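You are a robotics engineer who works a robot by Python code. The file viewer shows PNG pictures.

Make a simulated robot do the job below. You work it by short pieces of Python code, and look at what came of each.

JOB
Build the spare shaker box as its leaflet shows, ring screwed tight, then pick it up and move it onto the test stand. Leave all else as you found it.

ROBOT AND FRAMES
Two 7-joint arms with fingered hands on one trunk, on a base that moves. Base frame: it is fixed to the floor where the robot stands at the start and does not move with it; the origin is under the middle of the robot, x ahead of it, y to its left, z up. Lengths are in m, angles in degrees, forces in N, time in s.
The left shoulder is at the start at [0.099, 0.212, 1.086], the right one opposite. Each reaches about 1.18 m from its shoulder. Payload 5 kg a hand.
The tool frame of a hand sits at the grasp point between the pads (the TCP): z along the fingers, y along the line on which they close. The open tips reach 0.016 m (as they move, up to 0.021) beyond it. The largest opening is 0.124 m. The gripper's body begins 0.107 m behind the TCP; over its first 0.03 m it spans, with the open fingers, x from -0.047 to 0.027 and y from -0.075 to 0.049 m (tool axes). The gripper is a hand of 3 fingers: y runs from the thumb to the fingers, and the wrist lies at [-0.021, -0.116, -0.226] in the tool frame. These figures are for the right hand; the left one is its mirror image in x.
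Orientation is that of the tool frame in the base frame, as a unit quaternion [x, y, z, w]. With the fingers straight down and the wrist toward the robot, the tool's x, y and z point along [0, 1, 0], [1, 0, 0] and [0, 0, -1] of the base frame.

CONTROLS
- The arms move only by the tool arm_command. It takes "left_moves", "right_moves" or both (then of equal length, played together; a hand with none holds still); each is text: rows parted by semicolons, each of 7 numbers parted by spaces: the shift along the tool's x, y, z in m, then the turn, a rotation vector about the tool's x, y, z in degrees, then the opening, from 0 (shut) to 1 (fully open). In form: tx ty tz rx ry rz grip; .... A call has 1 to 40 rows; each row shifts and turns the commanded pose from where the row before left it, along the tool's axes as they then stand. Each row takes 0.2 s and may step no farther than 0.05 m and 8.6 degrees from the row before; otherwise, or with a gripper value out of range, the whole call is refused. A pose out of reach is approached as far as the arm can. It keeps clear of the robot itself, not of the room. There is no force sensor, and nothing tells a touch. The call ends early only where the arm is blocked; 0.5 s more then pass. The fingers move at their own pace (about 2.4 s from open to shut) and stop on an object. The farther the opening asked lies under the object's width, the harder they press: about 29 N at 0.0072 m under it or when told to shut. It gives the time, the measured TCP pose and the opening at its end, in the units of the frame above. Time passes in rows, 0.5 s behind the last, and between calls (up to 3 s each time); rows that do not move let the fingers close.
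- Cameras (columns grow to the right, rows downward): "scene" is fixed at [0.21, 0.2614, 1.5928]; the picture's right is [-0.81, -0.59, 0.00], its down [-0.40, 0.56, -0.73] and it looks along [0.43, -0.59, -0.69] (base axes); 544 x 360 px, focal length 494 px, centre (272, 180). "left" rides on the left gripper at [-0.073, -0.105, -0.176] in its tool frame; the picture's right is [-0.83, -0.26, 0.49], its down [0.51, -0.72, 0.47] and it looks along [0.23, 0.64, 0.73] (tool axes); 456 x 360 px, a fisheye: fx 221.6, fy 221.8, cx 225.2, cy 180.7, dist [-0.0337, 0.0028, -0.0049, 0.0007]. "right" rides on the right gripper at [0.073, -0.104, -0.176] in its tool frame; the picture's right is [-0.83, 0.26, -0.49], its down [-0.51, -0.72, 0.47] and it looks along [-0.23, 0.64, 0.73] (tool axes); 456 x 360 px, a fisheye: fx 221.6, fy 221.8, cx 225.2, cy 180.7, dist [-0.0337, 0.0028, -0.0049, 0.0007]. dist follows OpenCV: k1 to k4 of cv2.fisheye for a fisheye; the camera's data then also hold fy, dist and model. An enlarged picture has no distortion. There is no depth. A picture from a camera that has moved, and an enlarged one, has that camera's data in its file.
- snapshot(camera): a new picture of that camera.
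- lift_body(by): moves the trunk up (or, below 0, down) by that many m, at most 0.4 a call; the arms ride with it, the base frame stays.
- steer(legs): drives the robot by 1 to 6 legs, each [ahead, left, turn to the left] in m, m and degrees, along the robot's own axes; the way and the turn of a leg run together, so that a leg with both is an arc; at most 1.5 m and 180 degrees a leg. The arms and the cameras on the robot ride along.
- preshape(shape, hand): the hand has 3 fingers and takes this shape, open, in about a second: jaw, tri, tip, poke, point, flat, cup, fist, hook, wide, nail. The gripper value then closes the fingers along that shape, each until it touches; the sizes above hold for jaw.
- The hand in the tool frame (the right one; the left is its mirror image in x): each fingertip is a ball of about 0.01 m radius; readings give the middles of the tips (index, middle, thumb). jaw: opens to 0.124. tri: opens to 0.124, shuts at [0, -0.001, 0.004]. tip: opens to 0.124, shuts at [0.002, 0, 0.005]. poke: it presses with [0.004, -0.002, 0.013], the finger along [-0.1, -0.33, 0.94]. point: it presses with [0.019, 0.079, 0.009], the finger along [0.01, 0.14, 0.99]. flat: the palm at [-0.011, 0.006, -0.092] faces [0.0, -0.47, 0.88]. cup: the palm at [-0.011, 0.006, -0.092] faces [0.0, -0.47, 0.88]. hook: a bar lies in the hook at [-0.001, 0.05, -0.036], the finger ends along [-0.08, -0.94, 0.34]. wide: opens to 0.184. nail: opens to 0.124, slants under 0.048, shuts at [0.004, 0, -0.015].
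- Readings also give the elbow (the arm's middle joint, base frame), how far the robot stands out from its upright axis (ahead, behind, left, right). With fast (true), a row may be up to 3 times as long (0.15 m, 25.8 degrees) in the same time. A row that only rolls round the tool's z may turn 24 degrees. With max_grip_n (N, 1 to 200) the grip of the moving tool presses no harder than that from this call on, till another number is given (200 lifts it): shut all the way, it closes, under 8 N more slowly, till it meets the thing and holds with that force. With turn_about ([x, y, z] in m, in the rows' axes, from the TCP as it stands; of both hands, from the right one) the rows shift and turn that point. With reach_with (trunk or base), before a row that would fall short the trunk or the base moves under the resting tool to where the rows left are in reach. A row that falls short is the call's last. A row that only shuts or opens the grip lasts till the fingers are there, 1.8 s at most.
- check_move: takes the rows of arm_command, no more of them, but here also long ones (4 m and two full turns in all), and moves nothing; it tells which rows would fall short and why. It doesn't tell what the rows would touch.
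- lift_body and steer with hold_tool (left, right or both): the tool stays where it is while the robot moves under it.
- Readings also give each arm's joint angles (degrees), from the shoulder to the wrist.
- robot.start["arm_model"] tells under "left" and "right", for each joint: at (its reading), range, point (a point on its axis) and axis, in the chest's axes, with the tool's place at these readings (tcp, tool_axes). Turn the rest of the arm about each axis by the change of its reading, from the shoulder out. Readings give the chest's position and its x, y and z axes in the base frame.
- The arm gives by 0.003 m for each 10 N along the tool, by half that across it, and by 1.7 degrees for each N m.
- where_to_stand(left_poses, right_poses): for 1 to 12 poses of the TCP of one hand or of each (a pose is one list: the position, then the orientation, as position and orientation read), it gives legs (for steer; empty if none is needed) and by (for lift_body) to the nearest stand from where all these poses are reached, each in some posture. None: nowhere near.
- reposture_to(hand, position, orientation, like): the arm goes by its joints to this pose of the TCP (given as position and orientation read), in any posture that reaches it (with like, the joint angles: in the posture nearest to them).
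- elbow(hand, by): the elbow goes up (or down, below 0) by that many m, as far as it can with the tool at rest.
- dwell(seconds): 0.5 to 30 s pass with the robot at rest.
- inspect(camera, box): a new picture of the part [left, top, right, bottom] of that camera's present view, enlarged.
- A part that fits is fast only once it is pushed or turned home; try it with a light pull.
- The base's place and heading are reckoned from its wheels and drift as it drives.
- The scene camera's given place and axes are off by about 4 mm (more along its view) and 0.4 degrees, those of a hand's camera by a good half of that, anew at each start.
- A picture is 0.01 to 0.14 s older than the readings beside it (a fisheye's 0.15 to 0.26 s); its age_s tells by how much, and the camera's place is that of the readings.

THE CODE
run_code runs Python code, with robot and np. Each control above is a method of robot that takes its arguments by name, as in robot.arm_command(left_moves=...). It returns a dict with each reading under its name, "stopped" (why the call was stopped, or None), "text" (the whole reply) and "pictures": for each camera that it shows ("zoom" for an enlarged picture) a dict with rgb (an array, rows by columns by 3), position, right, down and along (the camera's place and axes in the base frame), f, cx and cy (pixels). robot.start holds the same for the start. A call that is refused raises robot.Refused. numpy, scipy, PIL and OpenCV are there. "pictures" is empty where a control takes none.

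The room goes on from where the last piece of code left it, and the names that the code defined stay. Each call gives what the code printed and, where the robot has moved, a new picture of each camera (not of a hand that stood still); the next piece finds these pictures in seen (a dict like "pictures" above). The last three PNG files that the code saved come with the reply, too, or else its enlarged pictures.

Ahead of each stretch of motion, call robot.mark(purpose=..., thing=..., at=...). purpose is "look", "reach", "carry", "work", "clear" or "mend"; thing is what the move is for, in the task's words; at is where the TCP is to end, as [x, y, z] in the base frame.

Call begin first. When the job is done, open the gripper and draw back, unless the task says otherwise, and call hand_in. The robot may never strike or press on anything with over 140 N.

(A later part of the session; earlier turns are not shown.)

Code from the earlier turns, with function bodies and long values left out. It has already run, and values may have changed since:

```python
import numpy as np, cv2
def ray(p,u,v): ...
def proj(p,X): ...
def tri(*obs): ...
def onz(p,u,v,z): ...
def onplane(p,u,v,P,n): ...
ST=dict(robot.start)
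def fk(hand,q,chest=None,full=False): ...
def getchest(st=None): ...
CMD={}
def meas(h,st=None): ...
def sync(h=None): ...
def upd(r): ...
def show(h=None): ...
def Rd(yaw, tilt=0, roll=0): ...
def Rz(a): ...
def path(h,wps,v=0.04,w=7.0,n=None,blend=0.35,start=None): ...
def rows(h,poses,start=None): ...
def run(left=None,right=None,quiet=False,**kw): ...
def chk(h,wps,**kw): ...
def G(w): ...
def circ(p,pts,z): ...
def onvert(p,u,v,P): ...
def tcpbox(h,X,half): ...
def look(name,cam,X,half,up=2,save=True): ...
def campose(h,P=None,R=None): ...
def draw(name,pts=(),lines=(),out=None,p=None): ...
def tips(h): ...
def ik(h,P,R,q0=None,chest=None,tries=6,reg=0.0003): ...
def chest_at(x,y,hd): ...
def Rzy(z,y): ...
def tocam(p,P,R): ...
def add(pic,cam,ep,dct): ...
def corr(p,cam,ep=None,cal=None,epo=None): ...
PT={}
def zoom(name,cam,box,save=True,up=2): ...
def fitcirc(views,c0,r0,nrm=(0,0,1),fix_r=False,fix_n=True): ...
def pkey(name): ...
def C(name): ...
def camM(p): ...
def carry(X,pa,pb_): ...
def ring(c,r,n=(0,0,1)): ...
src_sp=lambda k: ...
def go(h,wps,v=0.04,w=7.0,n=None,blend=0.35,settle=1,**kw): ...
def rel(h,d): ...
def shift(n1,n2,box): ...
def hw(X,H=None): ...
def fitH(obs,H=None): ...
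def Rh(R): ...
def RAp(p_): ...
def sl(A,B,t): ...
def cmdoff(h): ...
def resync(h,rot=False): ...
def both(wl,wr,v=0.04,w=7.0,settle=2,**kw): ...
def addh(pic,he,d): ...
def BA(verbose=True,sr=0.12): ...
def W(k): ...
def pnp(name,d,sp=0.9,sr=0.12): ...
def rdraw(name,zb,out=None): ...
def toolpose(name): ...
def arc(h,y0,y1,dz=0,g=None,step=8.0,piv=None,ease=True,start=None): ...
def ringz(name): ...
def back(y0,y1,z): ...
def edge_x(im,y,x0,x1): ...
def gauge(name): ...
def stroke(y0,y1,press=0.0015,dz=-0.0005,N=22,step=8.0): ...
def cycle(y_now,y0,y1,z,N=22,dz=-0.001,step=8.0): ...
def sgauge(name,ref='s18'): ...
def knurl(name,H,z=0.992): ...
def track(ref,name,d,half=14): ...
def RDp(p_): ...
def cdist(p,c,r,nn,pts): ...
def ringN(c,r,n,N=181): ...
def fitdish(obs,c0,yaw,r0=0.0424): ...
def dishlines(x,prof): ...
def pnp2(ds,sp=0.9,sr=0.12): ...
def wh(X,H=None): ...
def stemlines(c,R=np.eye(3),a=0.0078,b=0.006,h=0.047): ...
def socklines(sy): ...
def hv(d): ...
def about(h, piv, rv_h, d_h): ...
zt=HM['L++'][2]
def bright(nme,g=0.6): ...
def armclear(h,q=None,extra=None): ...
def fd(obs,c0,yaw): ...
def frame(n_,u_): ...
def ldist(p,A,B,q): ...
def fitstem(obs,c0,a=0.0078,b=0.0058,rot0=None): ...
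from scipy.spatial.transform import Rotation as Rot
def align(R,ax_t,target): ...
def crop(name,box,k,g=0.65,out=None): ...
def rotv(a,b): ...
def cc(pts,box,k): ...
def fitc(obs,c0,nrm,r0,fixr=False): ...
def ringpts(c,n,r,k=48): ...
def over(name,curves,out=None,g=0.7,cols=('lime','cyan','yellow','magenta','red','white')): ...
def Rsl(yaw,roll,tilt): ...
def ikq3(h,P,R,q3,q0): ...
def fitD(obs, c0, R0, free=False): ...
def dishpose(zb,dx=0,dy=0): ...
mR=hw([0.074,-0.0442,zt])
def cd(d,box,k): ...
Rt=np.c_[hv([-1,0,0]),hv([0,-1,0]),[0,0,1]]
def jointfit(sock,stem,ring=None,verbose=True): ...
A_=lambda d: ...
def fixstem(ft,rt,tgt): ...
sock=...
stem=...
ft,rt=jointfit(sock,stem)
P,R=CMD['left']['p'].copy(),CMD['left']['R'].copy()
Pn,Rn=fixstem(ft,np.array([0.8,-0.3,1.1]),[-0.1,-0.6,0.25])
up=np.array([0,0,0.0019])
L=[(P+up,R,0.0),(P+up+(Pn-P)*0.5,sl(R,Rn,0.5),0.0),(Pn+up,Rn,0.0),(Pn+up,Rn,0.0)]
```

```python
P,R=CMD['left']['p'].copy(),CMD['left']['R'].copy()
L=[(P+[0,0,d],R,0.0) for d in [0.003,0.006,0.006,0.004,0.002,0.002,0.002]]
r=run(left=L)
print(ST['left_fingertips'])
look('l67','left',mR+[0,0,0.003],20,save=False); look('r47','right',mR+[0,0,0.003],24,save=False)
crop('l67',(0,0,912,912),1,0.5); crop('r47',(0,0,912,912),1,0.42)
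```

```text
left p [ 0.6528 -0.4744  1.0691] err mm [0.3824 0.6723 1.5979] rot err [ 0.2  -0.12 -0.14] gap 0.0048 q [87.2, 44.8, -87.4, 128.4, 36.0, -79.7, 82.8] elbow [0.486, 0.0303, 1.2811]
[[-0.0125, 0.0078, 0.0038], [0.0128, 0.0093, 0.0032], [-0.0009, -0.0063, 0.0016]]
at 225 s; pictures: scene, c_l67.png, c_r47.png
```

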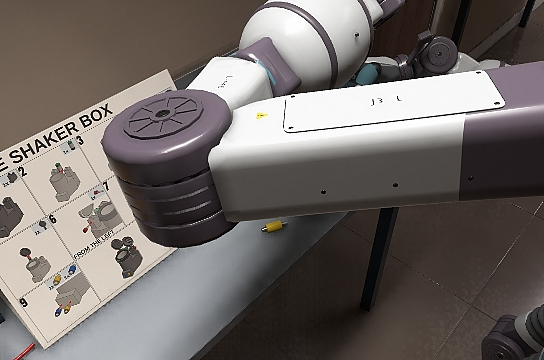

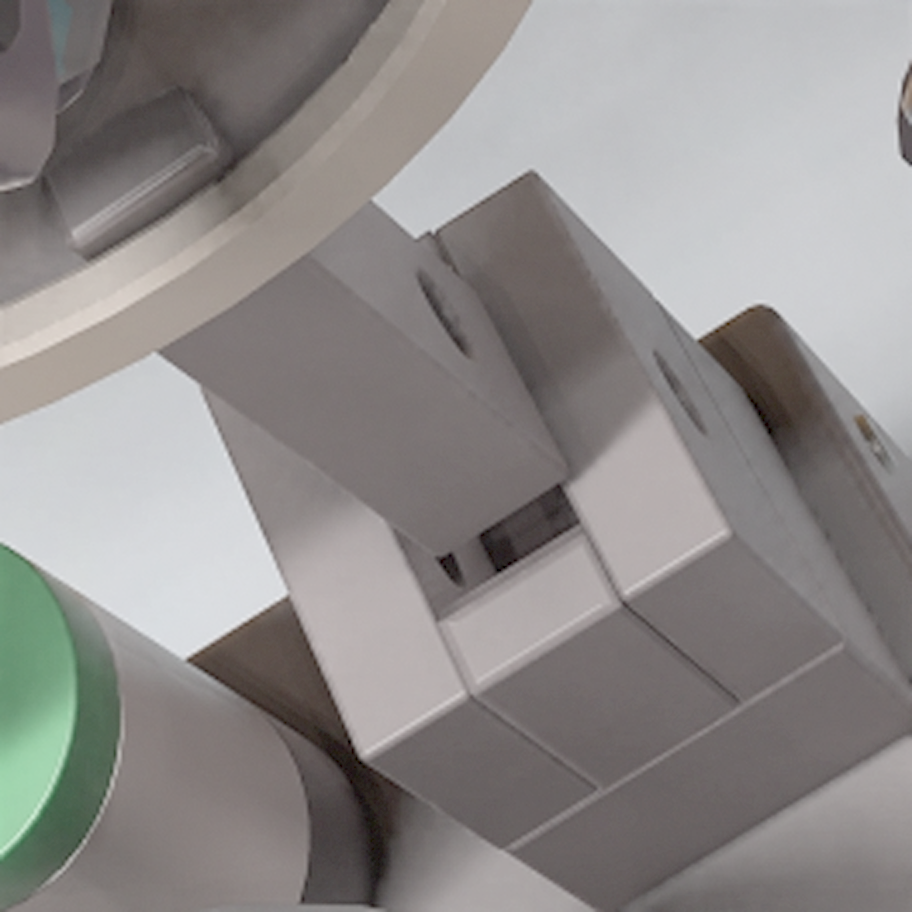

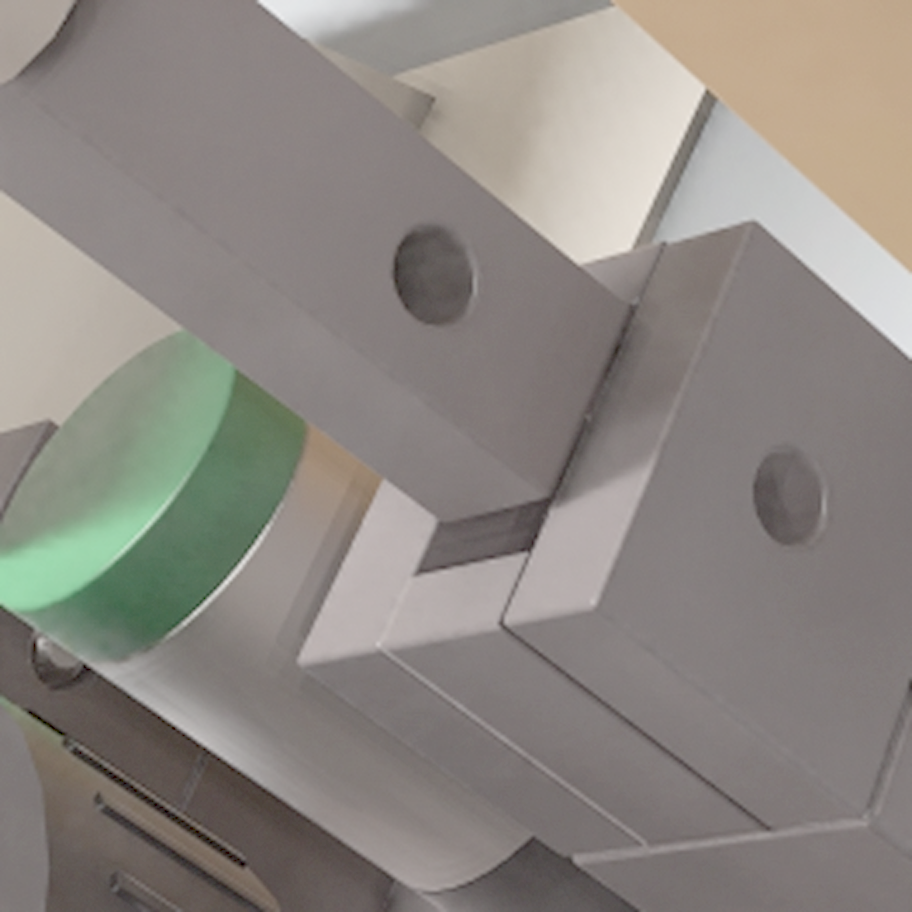

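```python
sock={'l67':A_({'R+-':(534,170),'R--':(730,536),'R-+':(364,761),'Rs1':(623,602),'Rs2':(471,695),'Rs3':(435,232),'holeR':(680,392),'Rm--':(843,646),'Rm-+':(507,850),'mfl':(438,622),'mfr':(582,529)}),
 'r47':A_({'R+-':(753,220),'R--':(597,609),'R-+':(299,665),'Rs1':(503,624),'Rs2':(380,648),'Rs3':(664,242),'holeR':(790,496),'Rm--':(868,821),'Rm-+':(572,860),'mfl':(415,575),'mfr':(528,551)})}
stem={'l67':A_({'fb+':(570,475),'fb-':(439,558),'bb+':(476,293),'hole+':(444,314),('edge','fb+'):[(309,256)],('edge','fb-'):[(158,352)],('edge','bb+'):[(372,202)]}),
 'r47':A_({'fb+':(551,499),'fb-':(442,523),'bb+':(631,307),'hole+':(435,274),('edge','fb+'):[(10,84)],('edge','fb-'):[(0,188)],('edge','bb+'):[(258,0)]})}
ft,rt=jointfit(sock,stem)
```

```text
dims [ 15.7   15.52   6.35 -27.93 -11.61  10.     7.83   5.75  15.35]
foot [ 1.21 -1.62  1.07] rot [-0.58 -0.25  0.14] rms 0.103 max 0.4
sd [0.07 0.07 0.09 0.23 0.23 0.24]
{'fb+': [-6.61, -7.38, 1.1], 'fb-': [-6.64, 4.11, 0.98], 'bb+': [9.05, -7.35, 1.17], 'bb-': [9.02, 4.15, 1.05], 'hole+': [1.15, -7.21, 16.48]}
at 225 s; pictures: none, as the robot has not moved
```

```python
r=go('left',[(CMD['left']['p']+hv([-0.0007,0.0014,0]),None,None)],v=0.002,settle=2)
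look('l68','left',mR+[0,0,0.003],20,save=False); look('r48','right',mR+[0,0,0.003],24,save=False)
crop('l68',(0,0,912,912),1,0.5); crop('r48',(0,0,912,912),1,0.42)
```

```text
left p [ 0.6523 -0.4722  1.0698] err mm [0.4872 1.4286 2.2979] rot err [ 0.2  -0.12 -0.14] gap 0.0048 q [87.1, 44.9, -87.3, 128.5, 36.0, -79.7, 82.8] elbow [0.4812, 0.0314, 1.2816]
at 226 s; pictures: scene, c_l68.png, c_r48.png
```

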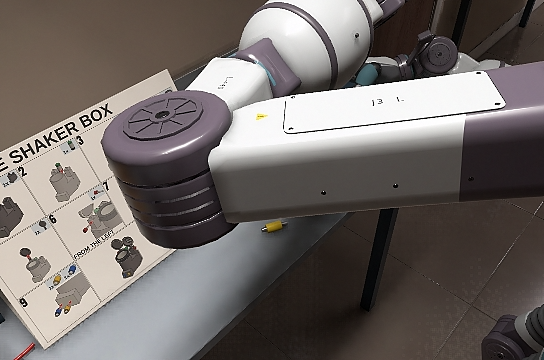

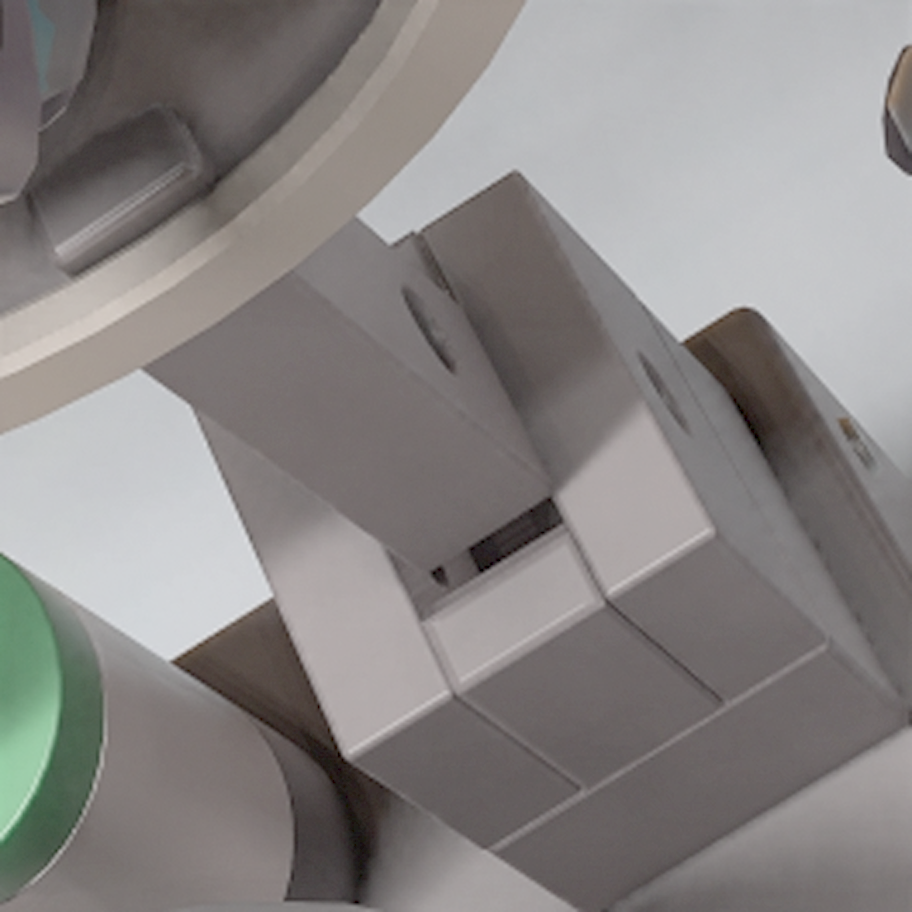

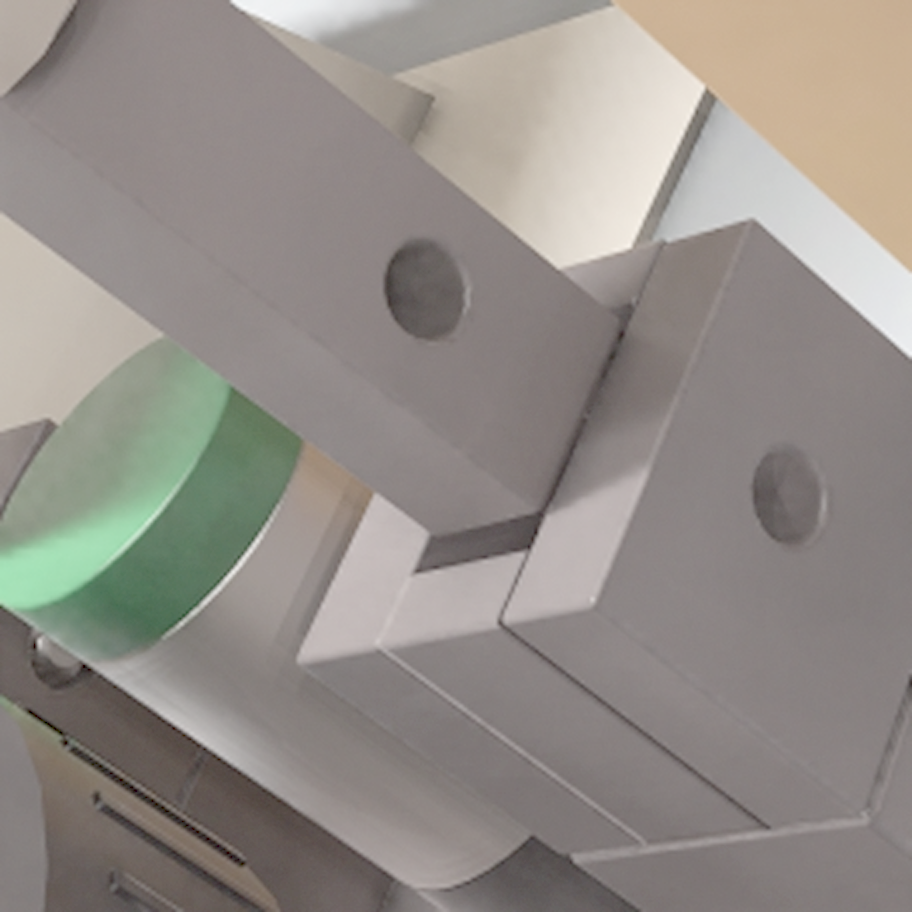

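```python
sock={'l68':A_({'R+-':(517,171),'R--':(715,535),'R-+':(349,761),'Rs1':(608,601),'Rs2':(455,695),'Rs3':(418,233),'holeR':(664,393),'Rm--':(828,646),'Rm-+':(491,851),'mfl':(422,622),'mfr':(566,528)}),
 'r48':A_({'R+-':(753,219),'R--':(597,608),'R-+':(299,664),'Rs1':(503,623),'Rs2':(380,647),'Rs3':(664,241),'holeR':(790,495),'Rm--':(868,820),'Rm-+':(572,859),'mfl':(415,574),'mfr':(528,550)})}
stem={'l68':A_({'fb+':(555,492),'fb-':(423,574),'bb+':(461,308),'hole+':(429,329),('edge','fb+'):[(294,271)],('edge','fb-'):[(142,368)],('edge','bb+'):[(356,217)]}),
 'r48':A_({'fb+':(542,514),'fb-':(433,538),'bb+':(622,322),'hole+':(427,290),('edge','fb+'):[(3,98)],('edge','fb-'):[(0,210)],('edge','bb+'):[(232,0)]})}
ft,rt=jointfit(sock,stem)
```

```text
dims [ 15.71  15.53   6.36 -27.95 -11.66   9.99   7.83   5.78  15.27]
foot [ 0.19 -1.08  0.88] rot [-0.63 -0.04  0.1 ] rms 0.102 max 0.41
sd [0.07 0.07 0.09 0.23 0.23 0.24]
{'fb+': [-7.63, -6.87, 0.94], 'fb-': [-7.65, 4.69, 0.81], 'bb+': [8.02, -6.84, 0.95], 'bb-': [8.01, 4.72, 0.82], 'hole+': [0.19, -6.69, 16.21]}
at 226 s; pictures: none, as the robot has not moved
```

```python
robot.mark(purpose='carry',thing='slotted dish',at=(CMD['left']['p']+[0,0,-0.029]).tolist())
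P,R=CMD['left']['p']+hv([0,0.0005,0]),CMD['left']['R'].copy()
L=[(P+[0,0,d],R,0.0) for d in [0,-0.0007,-0.0015,-0.0025,-0.0035,-0.0035]]
r=run(left=L)
look('l69','left',mR+[0,0,0.003],20,save=False); look('r49','right',mR+[0,0,0.003],24,save=False)
crop('l69',(0,0,912,912),1,0.5); crop('r49',(0,0,912,912),1,0.42)
```

```text
left p [ 0.6524 -0.4715  1.068 ] err mm [0.5538 1.6297 3.9979] rot err [ 0.28 -0.21 -0.14] gap 0.0048 q [86.9, 45.1, -87.3, 128.5, 35.7, -79.5, 82.7] elbow [0.4811, 0.0333, 1.2791]
at 227 s; pictures: scene, c_l69.png, c_r49.png
```

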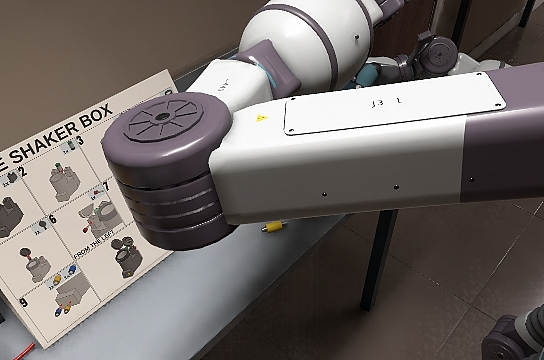

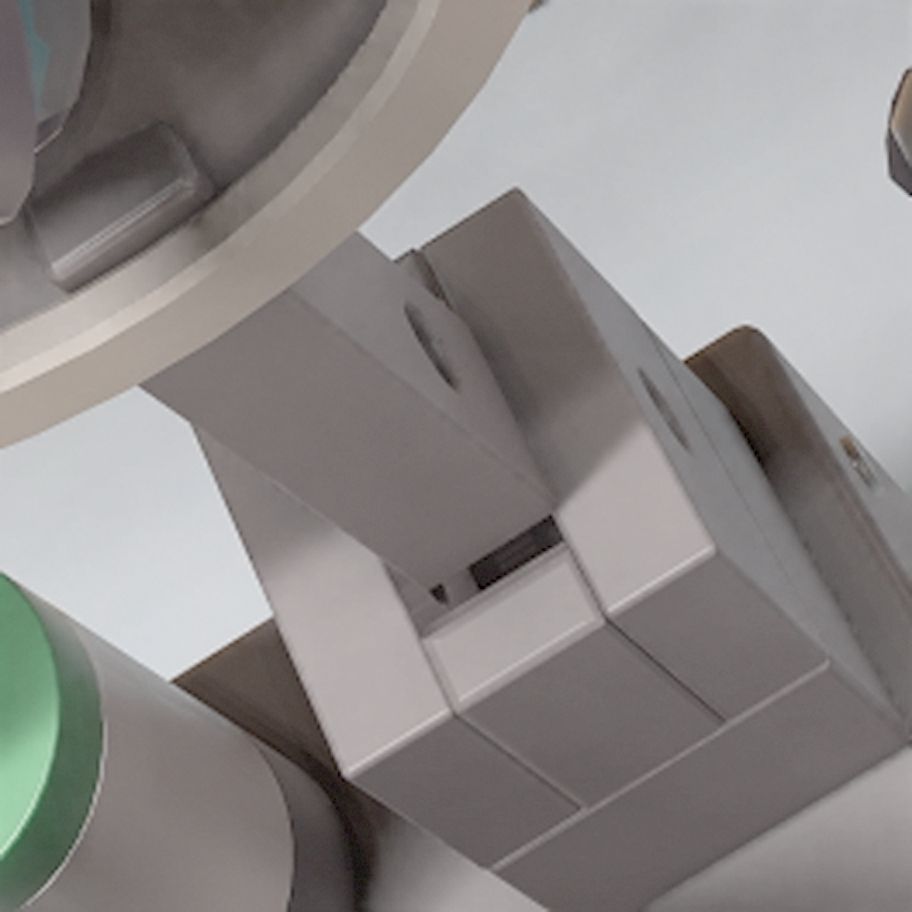

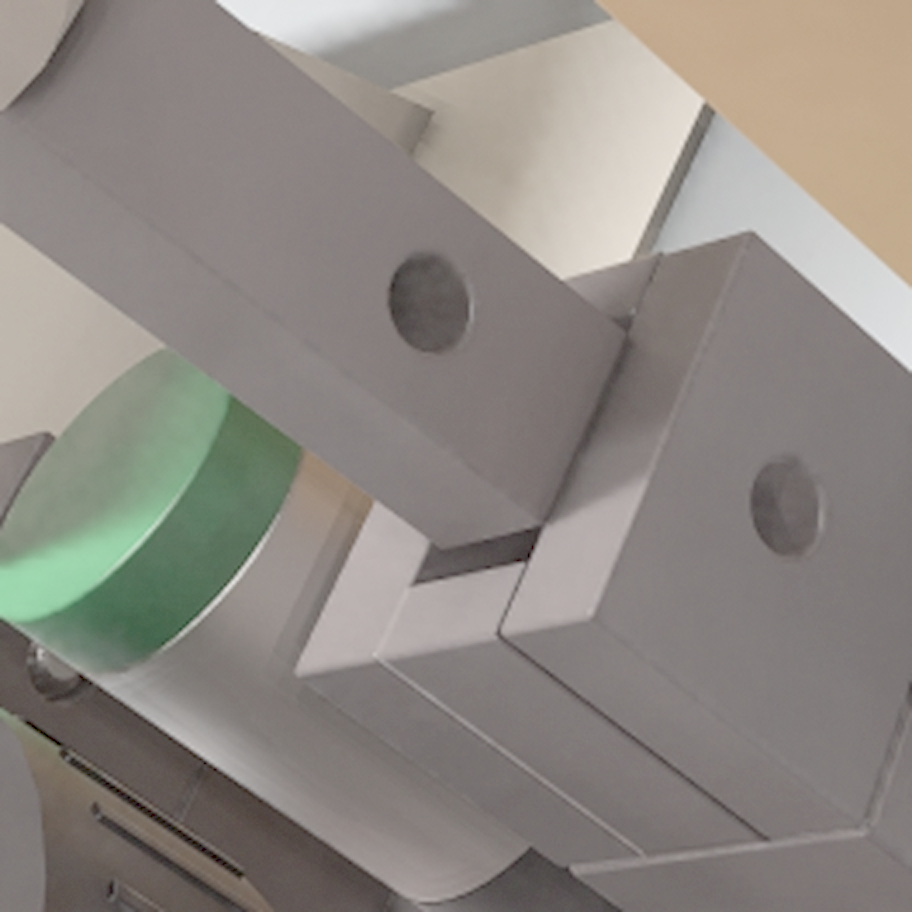

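```python
sock={'l69':A_({'R+-':(518,187),'R--':(716,550),'R-+':(348,778),'Rs1':(608,617),'Rs2':(456,712),'Rs3':(418,249),'holeR':(666,410),'Rm--':(830,663),'Rm-+':(492,869),'mfl':(422,638),'mfr':(567,544)}),
 'r49':A_({'R+-':(750,231),'R--':(594,619),'R-+':(296,674),'Rs1':(500,634),'Rs2':(377,657),'Rs3':(661,253),'holeR':(788,506),'Rm--':(866,830),'Rm-+':(569,868),'mfl':(412,584),'mfr':(525,561)})}
stem={'l69':A_({'fb+':(558,509),'fb-':(426,591),'bb+':(465,325),'hole+':(432,345),('edge','fb+'):[(292,286)],('edge','fb-'):[(137,384)],('edge','bb+'):[(358,231)]}),
 'r49':A_({'fb+':(548,524),'fb-':(439,549),'bb+':(627,334),'hole+':(431,301),('edge','fb+'):[(3,110)],('edge','fb-'):[(0,222)],('edge','bb+'):[(216,0)]})}
ft,rt=jointfit(sock,stem)
print(ST['left_joint angles'],ST['chest position'])
```

```text
dims [ 15.65  15.53   6.34 -27.96 -11.71   9.93   7.77   5.83  15.38]
foot [ 0.42 -1.17  0.27] rot [-0.88 -0.24 -0.07] rms 0.095 max 0.42
sd [0.07 0.07 0.09 0.23 0.23 0.24]
{'fb+': [-7.36, -6.99, 0.33], 'fb-': [-7.35, 4.67, 0.15], 'bb+': [8.18, -7.01, 0.39], 'bb-': [8.2, 4.65, 0.22], 'hole+': [0.35, -6.77, 15.74]}
[86.9, 45.1, -87.3, 128.5, 35.7, -79.5, 82.7] [0.0549, -0.4501, 1.3685]
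at 227 s; pictures: none, as the robot has not moved
```

```python
robot.mark(purpose='mend',thing='slotted dish',at=(CMD['left']['p']+hv([0,-0.012,0.002])).tolist())
# unloaded reference: foot is at ft when the command is 2.9 mm higher than now
P,R=CMD['left']['p']+[0,0,0.0029],CMD['left']['R'].copy()
f0=hw(np.array([0.074,-0.0442,zt])+np.array([0.3,-0.5,0.3])/1000)
Rh_=np.c_[hv([1,0,0]),hv([0,1,0]),[0,0,1]]
def footpose(y,z,roll,x=0):
    dR=Rh_@Rot.from_euler('x',roll+0.5,degrees=True).as_matrix()@Rh_.T
    return (hw(np.array([0.074,-0.0442,zt])+np.array([x,y,z])/1000)+dR@(P-f0),dR@R,0.0)
L=[footpose(*a) for a in [(-0.5,2,-0.5),(0.5,4,2),(1.8,4.5,6),(2.3,4,10),(2.3,2.2,10),(2.3,0.6,10),(2.3,0.6,10),(2.3,0.6,10)]]
r=run(left=L)
look('l70','left',mR+[0,0,0.003],20,save=False); look('r50','right',mR+[0,0,0.003],24,save=False)
crop('l70',(0,0,912,912),1,0.5); crop('r50',(0,0,912,912),1,0.42)
```

```text
left p [ 0.6522 -0.4849  1.0678] err mm [ 1.4321 -0.1703  1.7972] rot err [ 0.13  0.17 -0.11] gap 0.0047 q [90.2, 38.2, -90.2, 126.0, 37.4, -89.6, 79.8] elbow [0.515, -0.0185, 1.294]
at 229 s; pictures: scene, left, c_l70.png, c_r50.png
```

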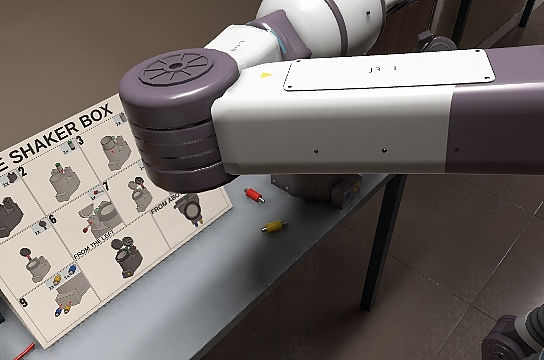

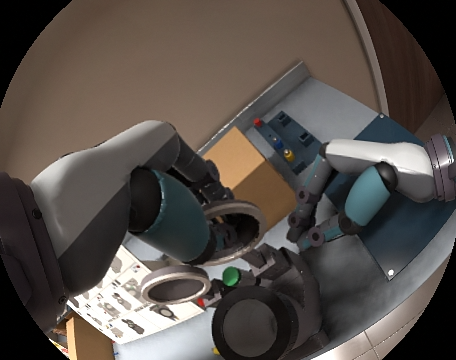

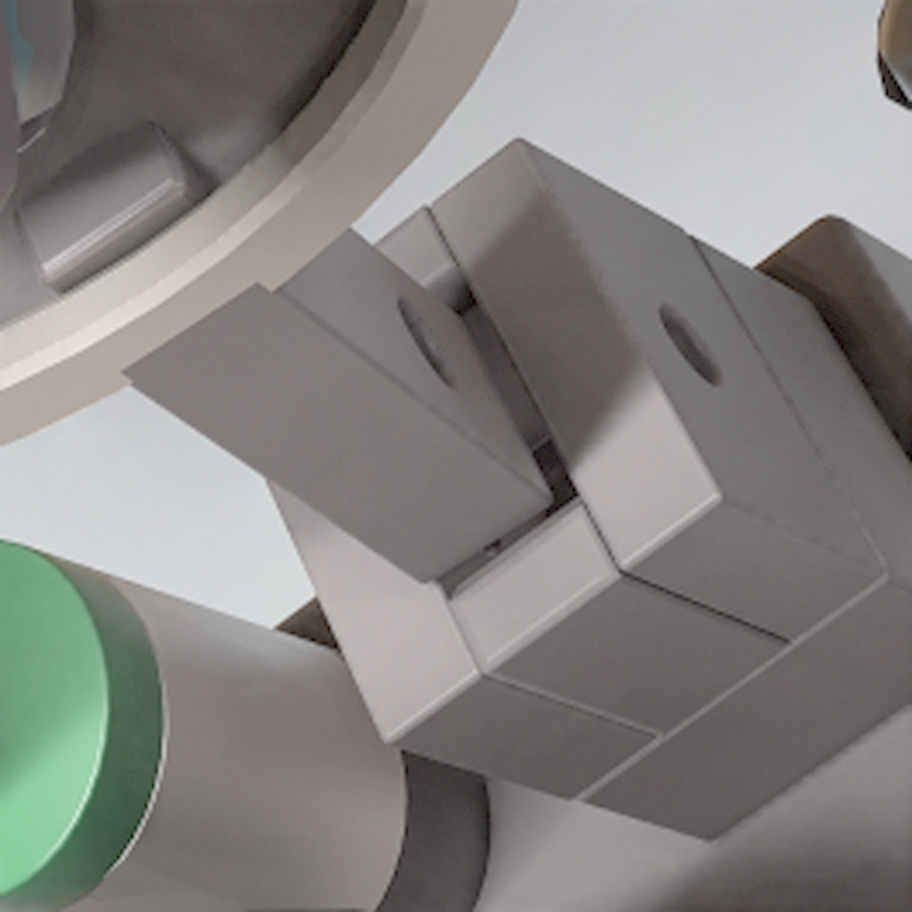

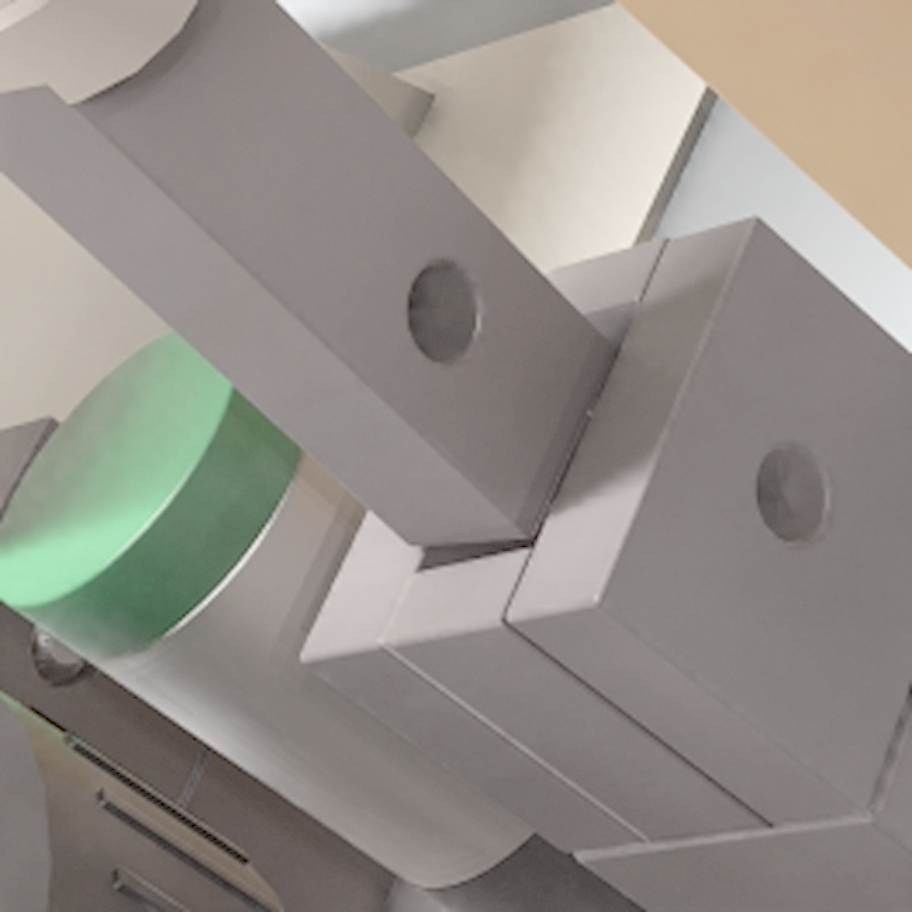

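```python
sock={'l70':A_({'R+-':(521,138),'R--':(723,498),'R-+':(388,744),'Rs1':(621,572),'Rs2':(483,673),'Rs3':(427,206),'holeR':(690,344),'Rm--':(888,576),'Rm-+':(577,799),'Rb-+':(710,840),'mfl':(449,599),'mfr':(580,500)}),
 'r50':A_({'R+-':(756,217),'R--':(600,606),'R-+':(302,661),'Rs1':(507,620),'Rs2':(384,644),'Rs3':(668,239),'holeR':(794,493),'Rm--':(872,818),'Rm-+':(576,857),'mfl':(418,571),'mfr':(531,547)})}
stem={'l70':A_({'fb+':(555,500),'fb-':(428,584),'bb+':(461,317),'hole+':(427,343),('edge','fb+'):[(277,292)],('edge','fb-'):[(133,385)],('edge','bb+'):[(353,229)]}),
 'r50':A_({'fb+':(530,540),'fb-':(414,546),'bb+':(612,344),'hole+':(445,311),('edge','fb+'):[(73,106)],('edge','fb-'):[(0,173)],('edge','bb+'):[(275,0)]})}
ft,rt=jointfit(sock,stem)
```

```text
dims [ 15.71  15.59   6.34 -28.08 -11.72   9.95   7.92   5.61  15.07]
foot [-0.58  1.28  0.13] rot [ 8.16  0.22 -0.16] rms 0.107 max 0.43
sd [0.08 0.09 0.11 0.22 0.24 0.24]
{'fb+': [-8.52, -4.25, -0.63], 'fb-': [-8.48, 6.86, 0.96], 'bb+': [7.32, -4.29, -0.7], 'bb-': [7.35, 6.82, 0.9], 'hole+': [-0.54, -6.41, 14.25]}
at 229 s; pictures: none, as the robot has not moved
```

```python
robot.mark(purpose='carry',thing='slotted dish',at=(footpose(0,-27,0)[0]).tolist())
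L=[footpose(*a,x=0.3) for a in [(1.2,0.3,10),(0.1,0,10),(-0.5,-0.5,10),(-0.5,-1.5,10),(-0.4,-2.5,9.5),(-0.2,-3.5,9),(-0.2,-3.5,9),(-0.2,-3.5,9)]]
r=run(left=L)
look('l71','left',mR+[0,0,0.003],20,save=False); look('r51','right',mR+[0,0,0.003],24,save=False)
crop('l71',(0,0,912,912),1,0.5); crop('r51',(0,0,912,912),1,0.42)
```

```text
left p [ 0.6507 -0.4849  1.0647] err mm [-0.2912  0.9837  2.5691] rot err [ 0.39  0.11 -0.22] gap 0.0044 q [89.5, 38.5, -90.1, 126.0, 36.8, -88.9, 80.1] elbow [0.5143, -0.0181, 1.2914]
at 230 s; pictures: scene, left, c_l71.png, c_r51.png
```

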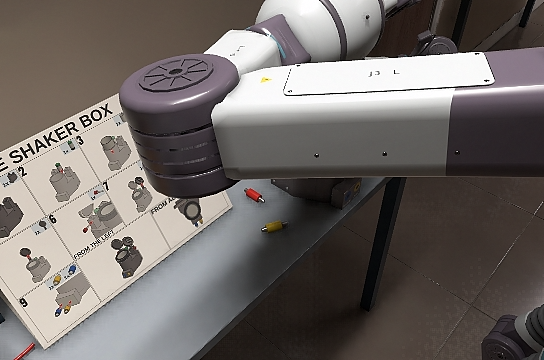

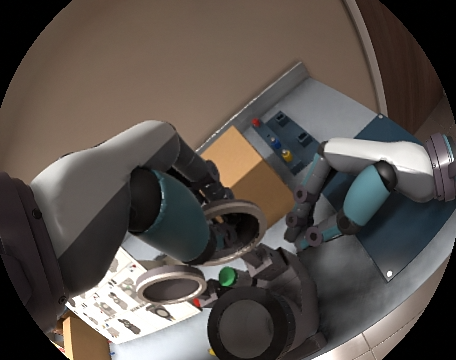

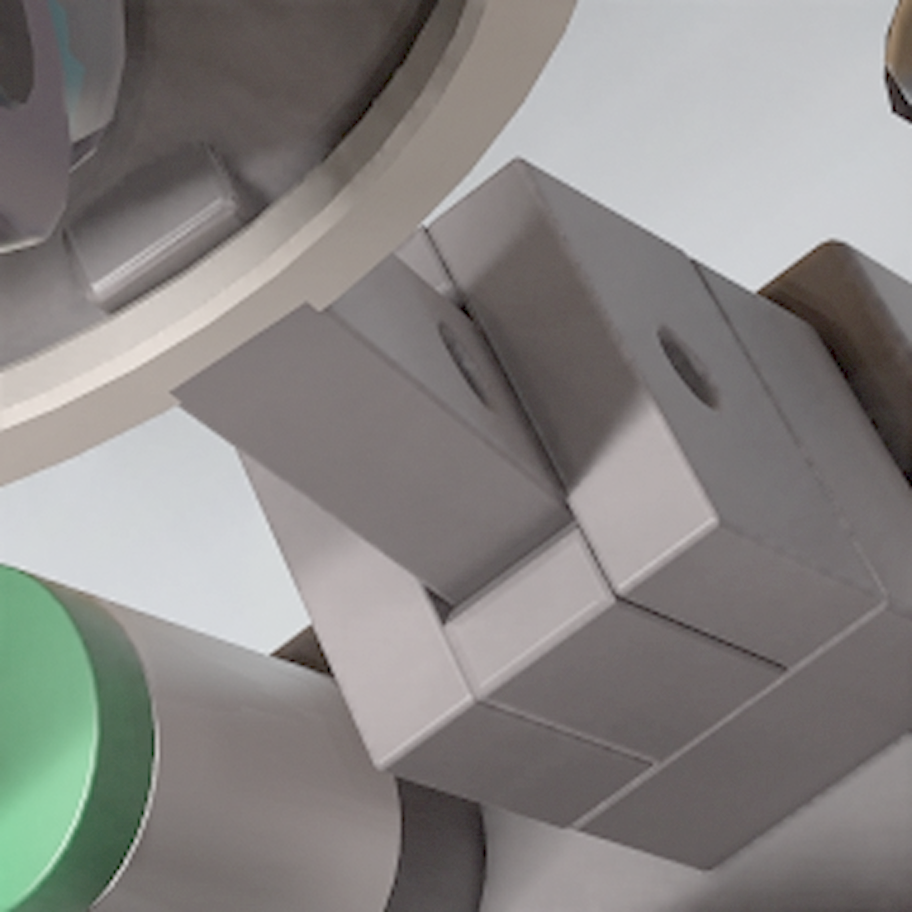

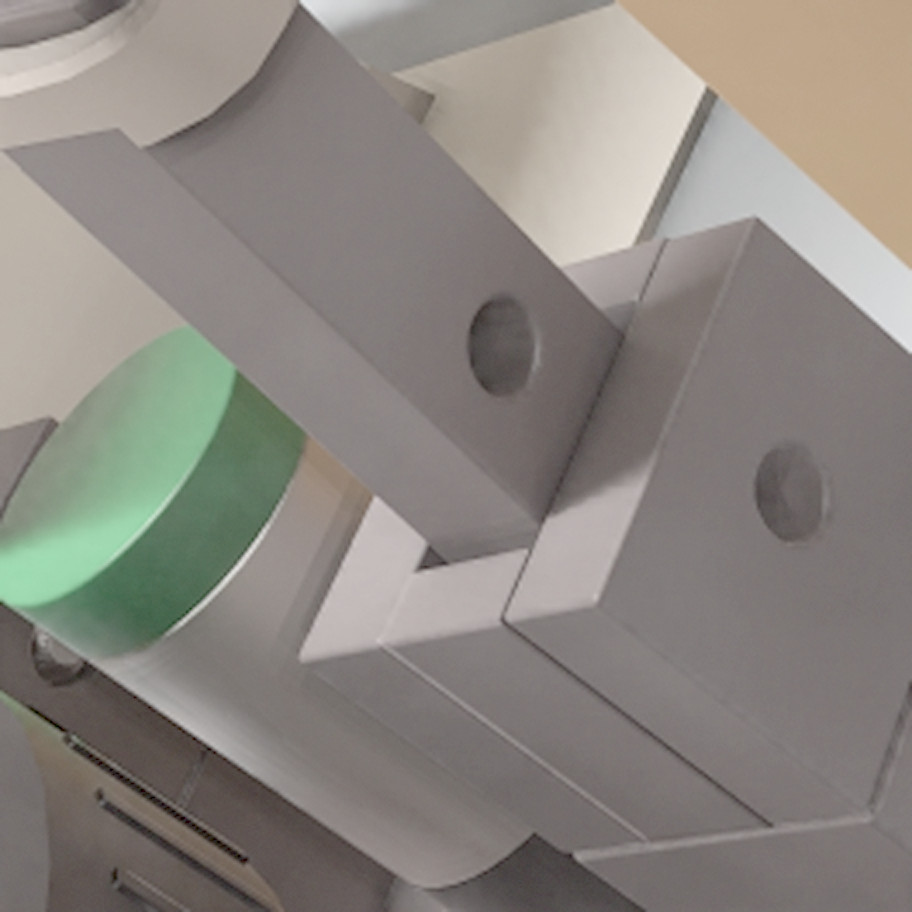

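```python
L=[footpose(*a,x=0.4) for a in [(0.2,-4.2,6.5),(0.4,-5.2,3.5),(0.5,-7,1.5),(0.5,-10,0.8),(0.5,-14,0.8),(0.5,-18,0.8),(0.5,-18,0.8)]]
r=run(left=L)
print(ST['left_fingertips'])
pl,Rl=meas('left')[:2]
e_=pl-CMD['left']['p']
if e_[2]<0.0045:
    L=[footpose(*a,x=0.4) for a in [(0.5,-21,0.8),(0.5,-24,0.8),(0.5,-27,0.8),(0.5,-29,0.8),(0.5,-30,0.8),(0.5,-30,0.8),(0.5,-30,0.8)]]
    r=run(left=L); print(ST['left_fingertips'])
look('l72','left',mR+[0,0.02,0.03],70); look('r52','right',mR+[0,0.01,0.02],60)
look('r53','right',W('holeR'),12)
```

```text
left p [ 0.6526 -0.473   1.0491] err mm [0.7073 0.9318 0.5024] rot err [ 0.47  0.05 -0.23] gap 0.0044 q [86.5, 44.1, -89.0, 127.7, 34.2, -80.0, 82.8] elbow [0.4867, 0.0235, 1.2752]
[[-0.0122, 0.0093, 0.0034], [0.0126, 0.0097, 0.0035], [-0.0009, -0.0063, 0.0016]]
left p [ 0.6519 -0.4733  1.0402] err mm [0.0073 0.6318 3.6024] rot err [ 0.37 -0.18 -0.3 ] gap 0.0045 q [85.5, 44.0, -89.3, 127.4, 32.9, -79.6, 83.0] elbow [0.4843, 0.0256, 1.2711]
[[-0.0122, 0.0093, 0.0034], [0.0126, 0.0097, 0.0035], [-0.0009, -0.0063, 0.0016]]
at 234 s; pictures: scene, left, l72.png, r52.png, r53.png
```

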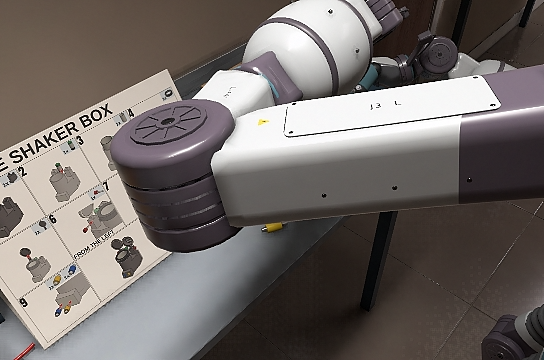

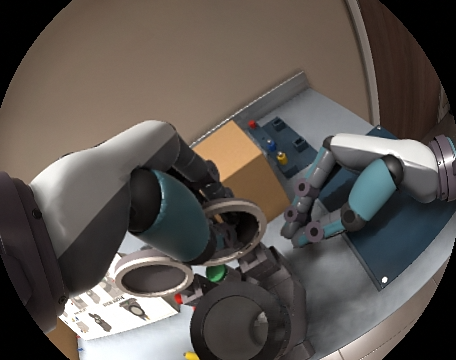

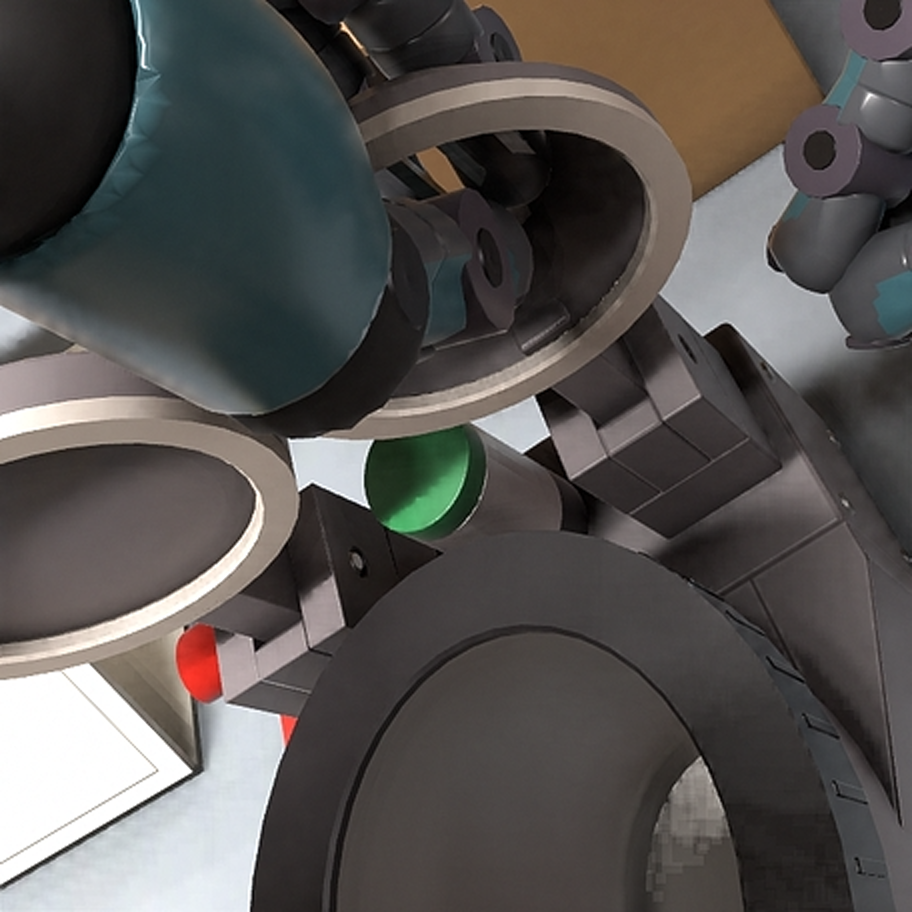

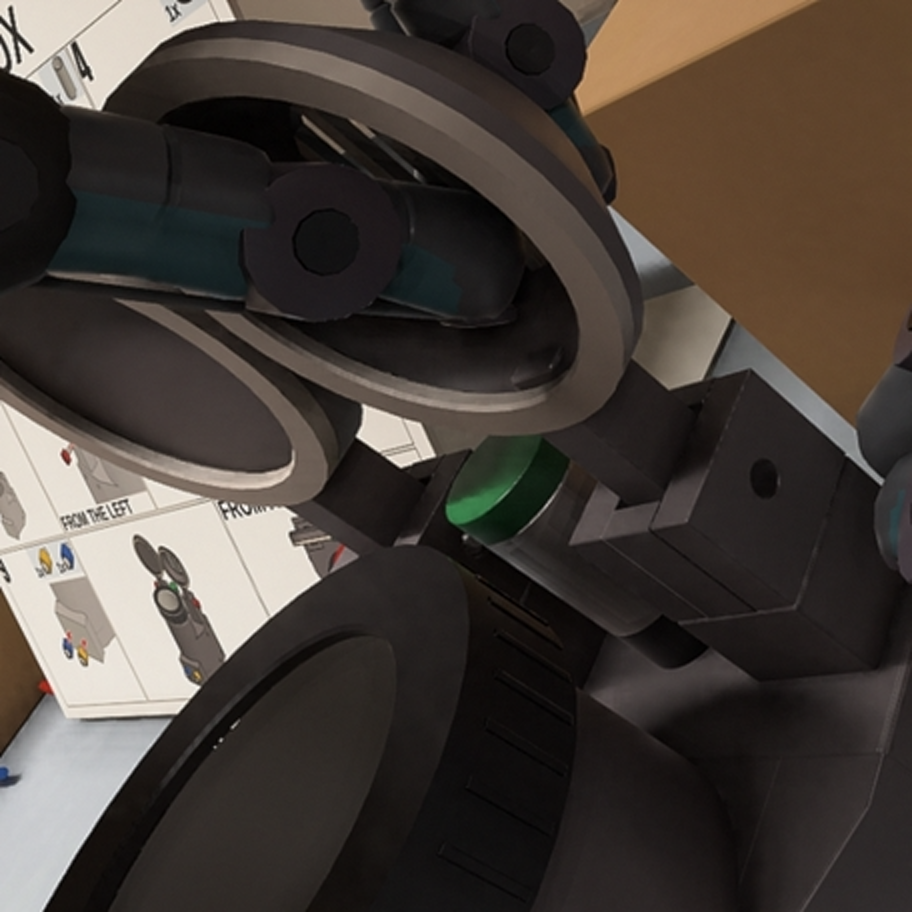

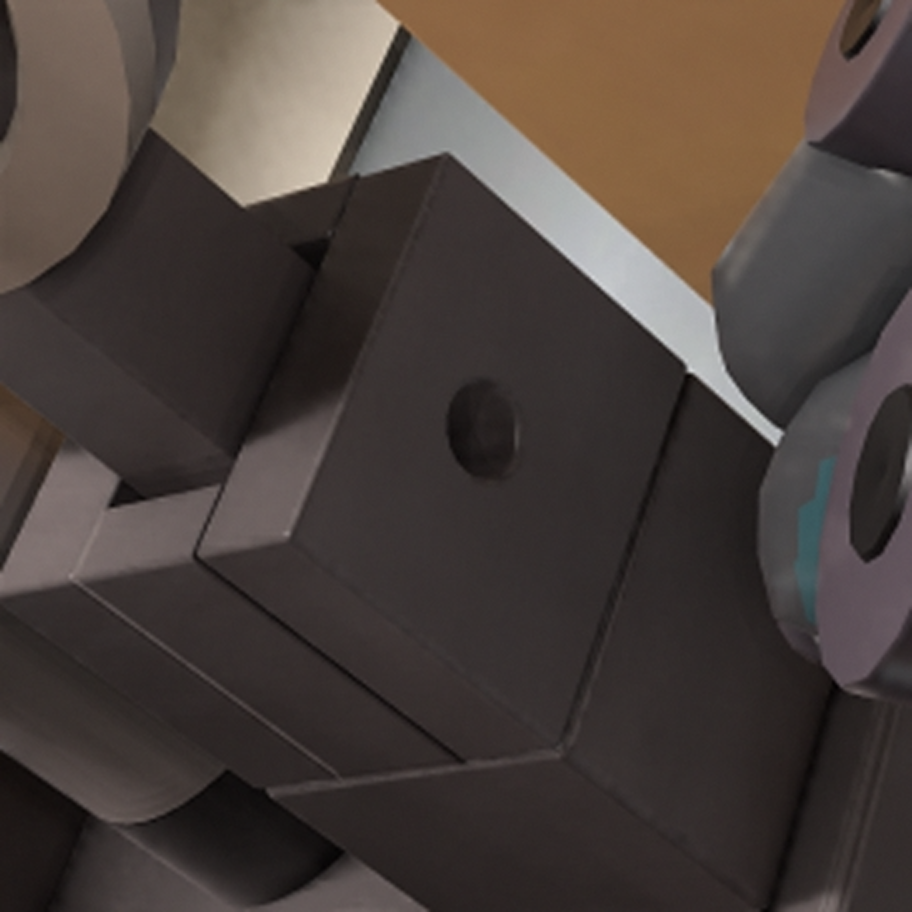

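```python
pnp2({'r52':{'R+-':(750,369),'R--':(690,521),'R-+':(570,545),'holeR':(765,478),'Rb--':(872,668),'Rb-+':(758,681)},'l72':{'R--':(702,399),'R-+':(574,479),'Rb--':(781,466),'Rb-+':(674,538),'holeR':(688,349)}})
obs={'r52':{('ring',0,0.0424):[(632,330),(590,411),(500,436),(400,421),(300,381),(600,232),(520,152),(400,92),(250,57)],('ring',0,0.0345):[(577,325),(545,393),(470,409),(380,391),(545,255),(460,176),(350,121),(230,98)]},
 'l72':{('ring',0,0.0424):[(691,205),(660,290),(560,377),(400,437),(520,97)],('ring',0,0.0345):[(652,205),(520,132)]}}
pl,Rl=meas('left')[:2]
cD,RD_,res,xx=fitD(obs,hw([0.065,-0.0442,1.0474]),Rt); print(wh(cD),np.round(xx,2),res)
over('r52',[ringpts(hw([0.065,-0.0442,1.0474]),hv([-1,0,0]),0.0424),ringpts(hw([0.065,0.0442,1.0474]),hv([-1,0,0]),0.0424)],g=0.55)
```

```text
['r52', 'l72'] [-1.27  1.4   2.34 -0.07 -0.16 -0.3 ] [ 1.3 -0.3 -2.2  1.8  0.5  0.5  0.2  0.2  5.5  2.9  0.1  1.5  0.3 -4.2 -1.9 -1.4  1.7 -0.1 -5.2 -0.2 -1.4 -2.1]
[ 0.0662 -0.0445  1.0492] [  1.21  -0.38   1.77 -14.19   1.25   3.11   0.     0.  ] [ 0.33  0.45 -0.26  0.06  0.65 -1.69 -2.11 -0.79  0.18  1.11 -0.1  -0.31  0.27  1.2   0.8   0.44 -0.39  0.21 -1.02 -0.36  0.44  1.29  0.27  0.67  0.    0.  ]
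at 234 s; pictures: o_r52.png
```

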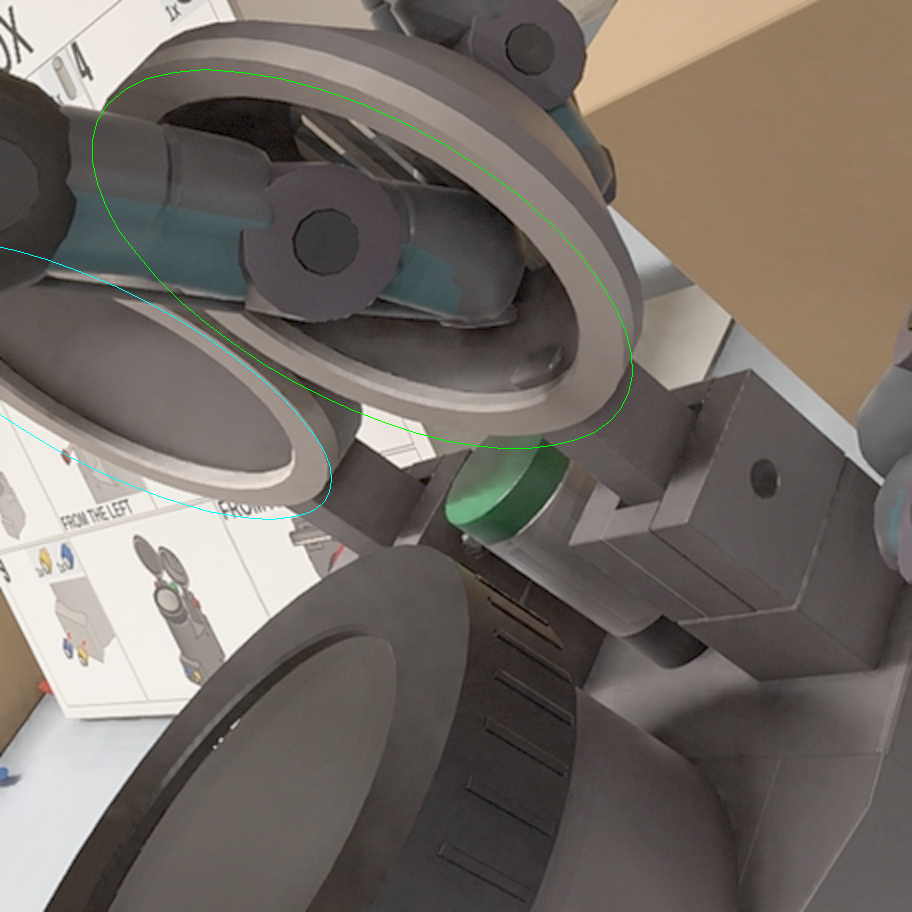

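```python
b1=onz(C('r35'),786,474,0.851); b2=onz(C('r35'),380,657,0.851); print(b1,b2)
dw=(b2-b1)/np.linalg.norm(b2-b1); nw=np.cross(dw,[0,0,1]); nw*=np.sign(nw[0]); print(nw)
print(onplane(C('r35'),776,329,b1,nw),onplane(C('r35'),310,573,b1,nw))
print('pin2 to backsplash',(b1-PT['pin2'])@nw)
for yaw in [35,45,55,65,75]:
    R=Rd(yaw); P=PT['pin2']-[0,0,0.002]
    pts=np.array([[x,y,z] for x in(-0.026,0.026) for y,z in [(0.035,0.01),(0.062,-0.04),(0.055,-0.08)]]+[[-0.047,y,-0.12] for y in(-0.07,0.049)])
    d=((b1-(P+pts@R.T))@nw)
    o=ik('right',P,R,q0=np.array([60,20,-40,40,60,-50,0.]))
    print(yaw,'wall',np.round(d.min(),3),np.round(o[0]),'%.4f'%o[1],np.round(o[3],3))
look('l73','left',PT['pin2'],30)
```

```text
[ 1.0115 -0.8546  0.851 ] [ 1.0302 -0.704   0.851 ]
[ 0.9923 -0.1236  0.    ]
[ 1.0115 -0.8545  0.9096] [ 1.0322 -0.6878  0.9098]
pin2 to backsplash 0.06829879667108638
35 wall 0.0 [ 74.  17. -61.  47.  70. -51. -22.] 0.0000 [ 0.461 -0.816  1.17 ]
45 wall 0.001 [ 75.  14. -58.  40.  78. -55. -39.] 0.0000 [ 0.471 -0.797  1.177]
55 wall 0.004 [ 77.  10. -55.  30.  83. -60. -56.] 0.0000 [ 0.486 -0.767  1.192]
65 wall 0.009 [ 81.   3. -47.  13.  82. -66. -76.] 0.0006 [ 0.508 -0.714  1.228]
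75 wall 0.015 [ 82.   2. -48.  10.  84. -68. -87.] 0.0034 [ 0.511 -0.705  1.237]
at 234 s; pictures: l73.png
```

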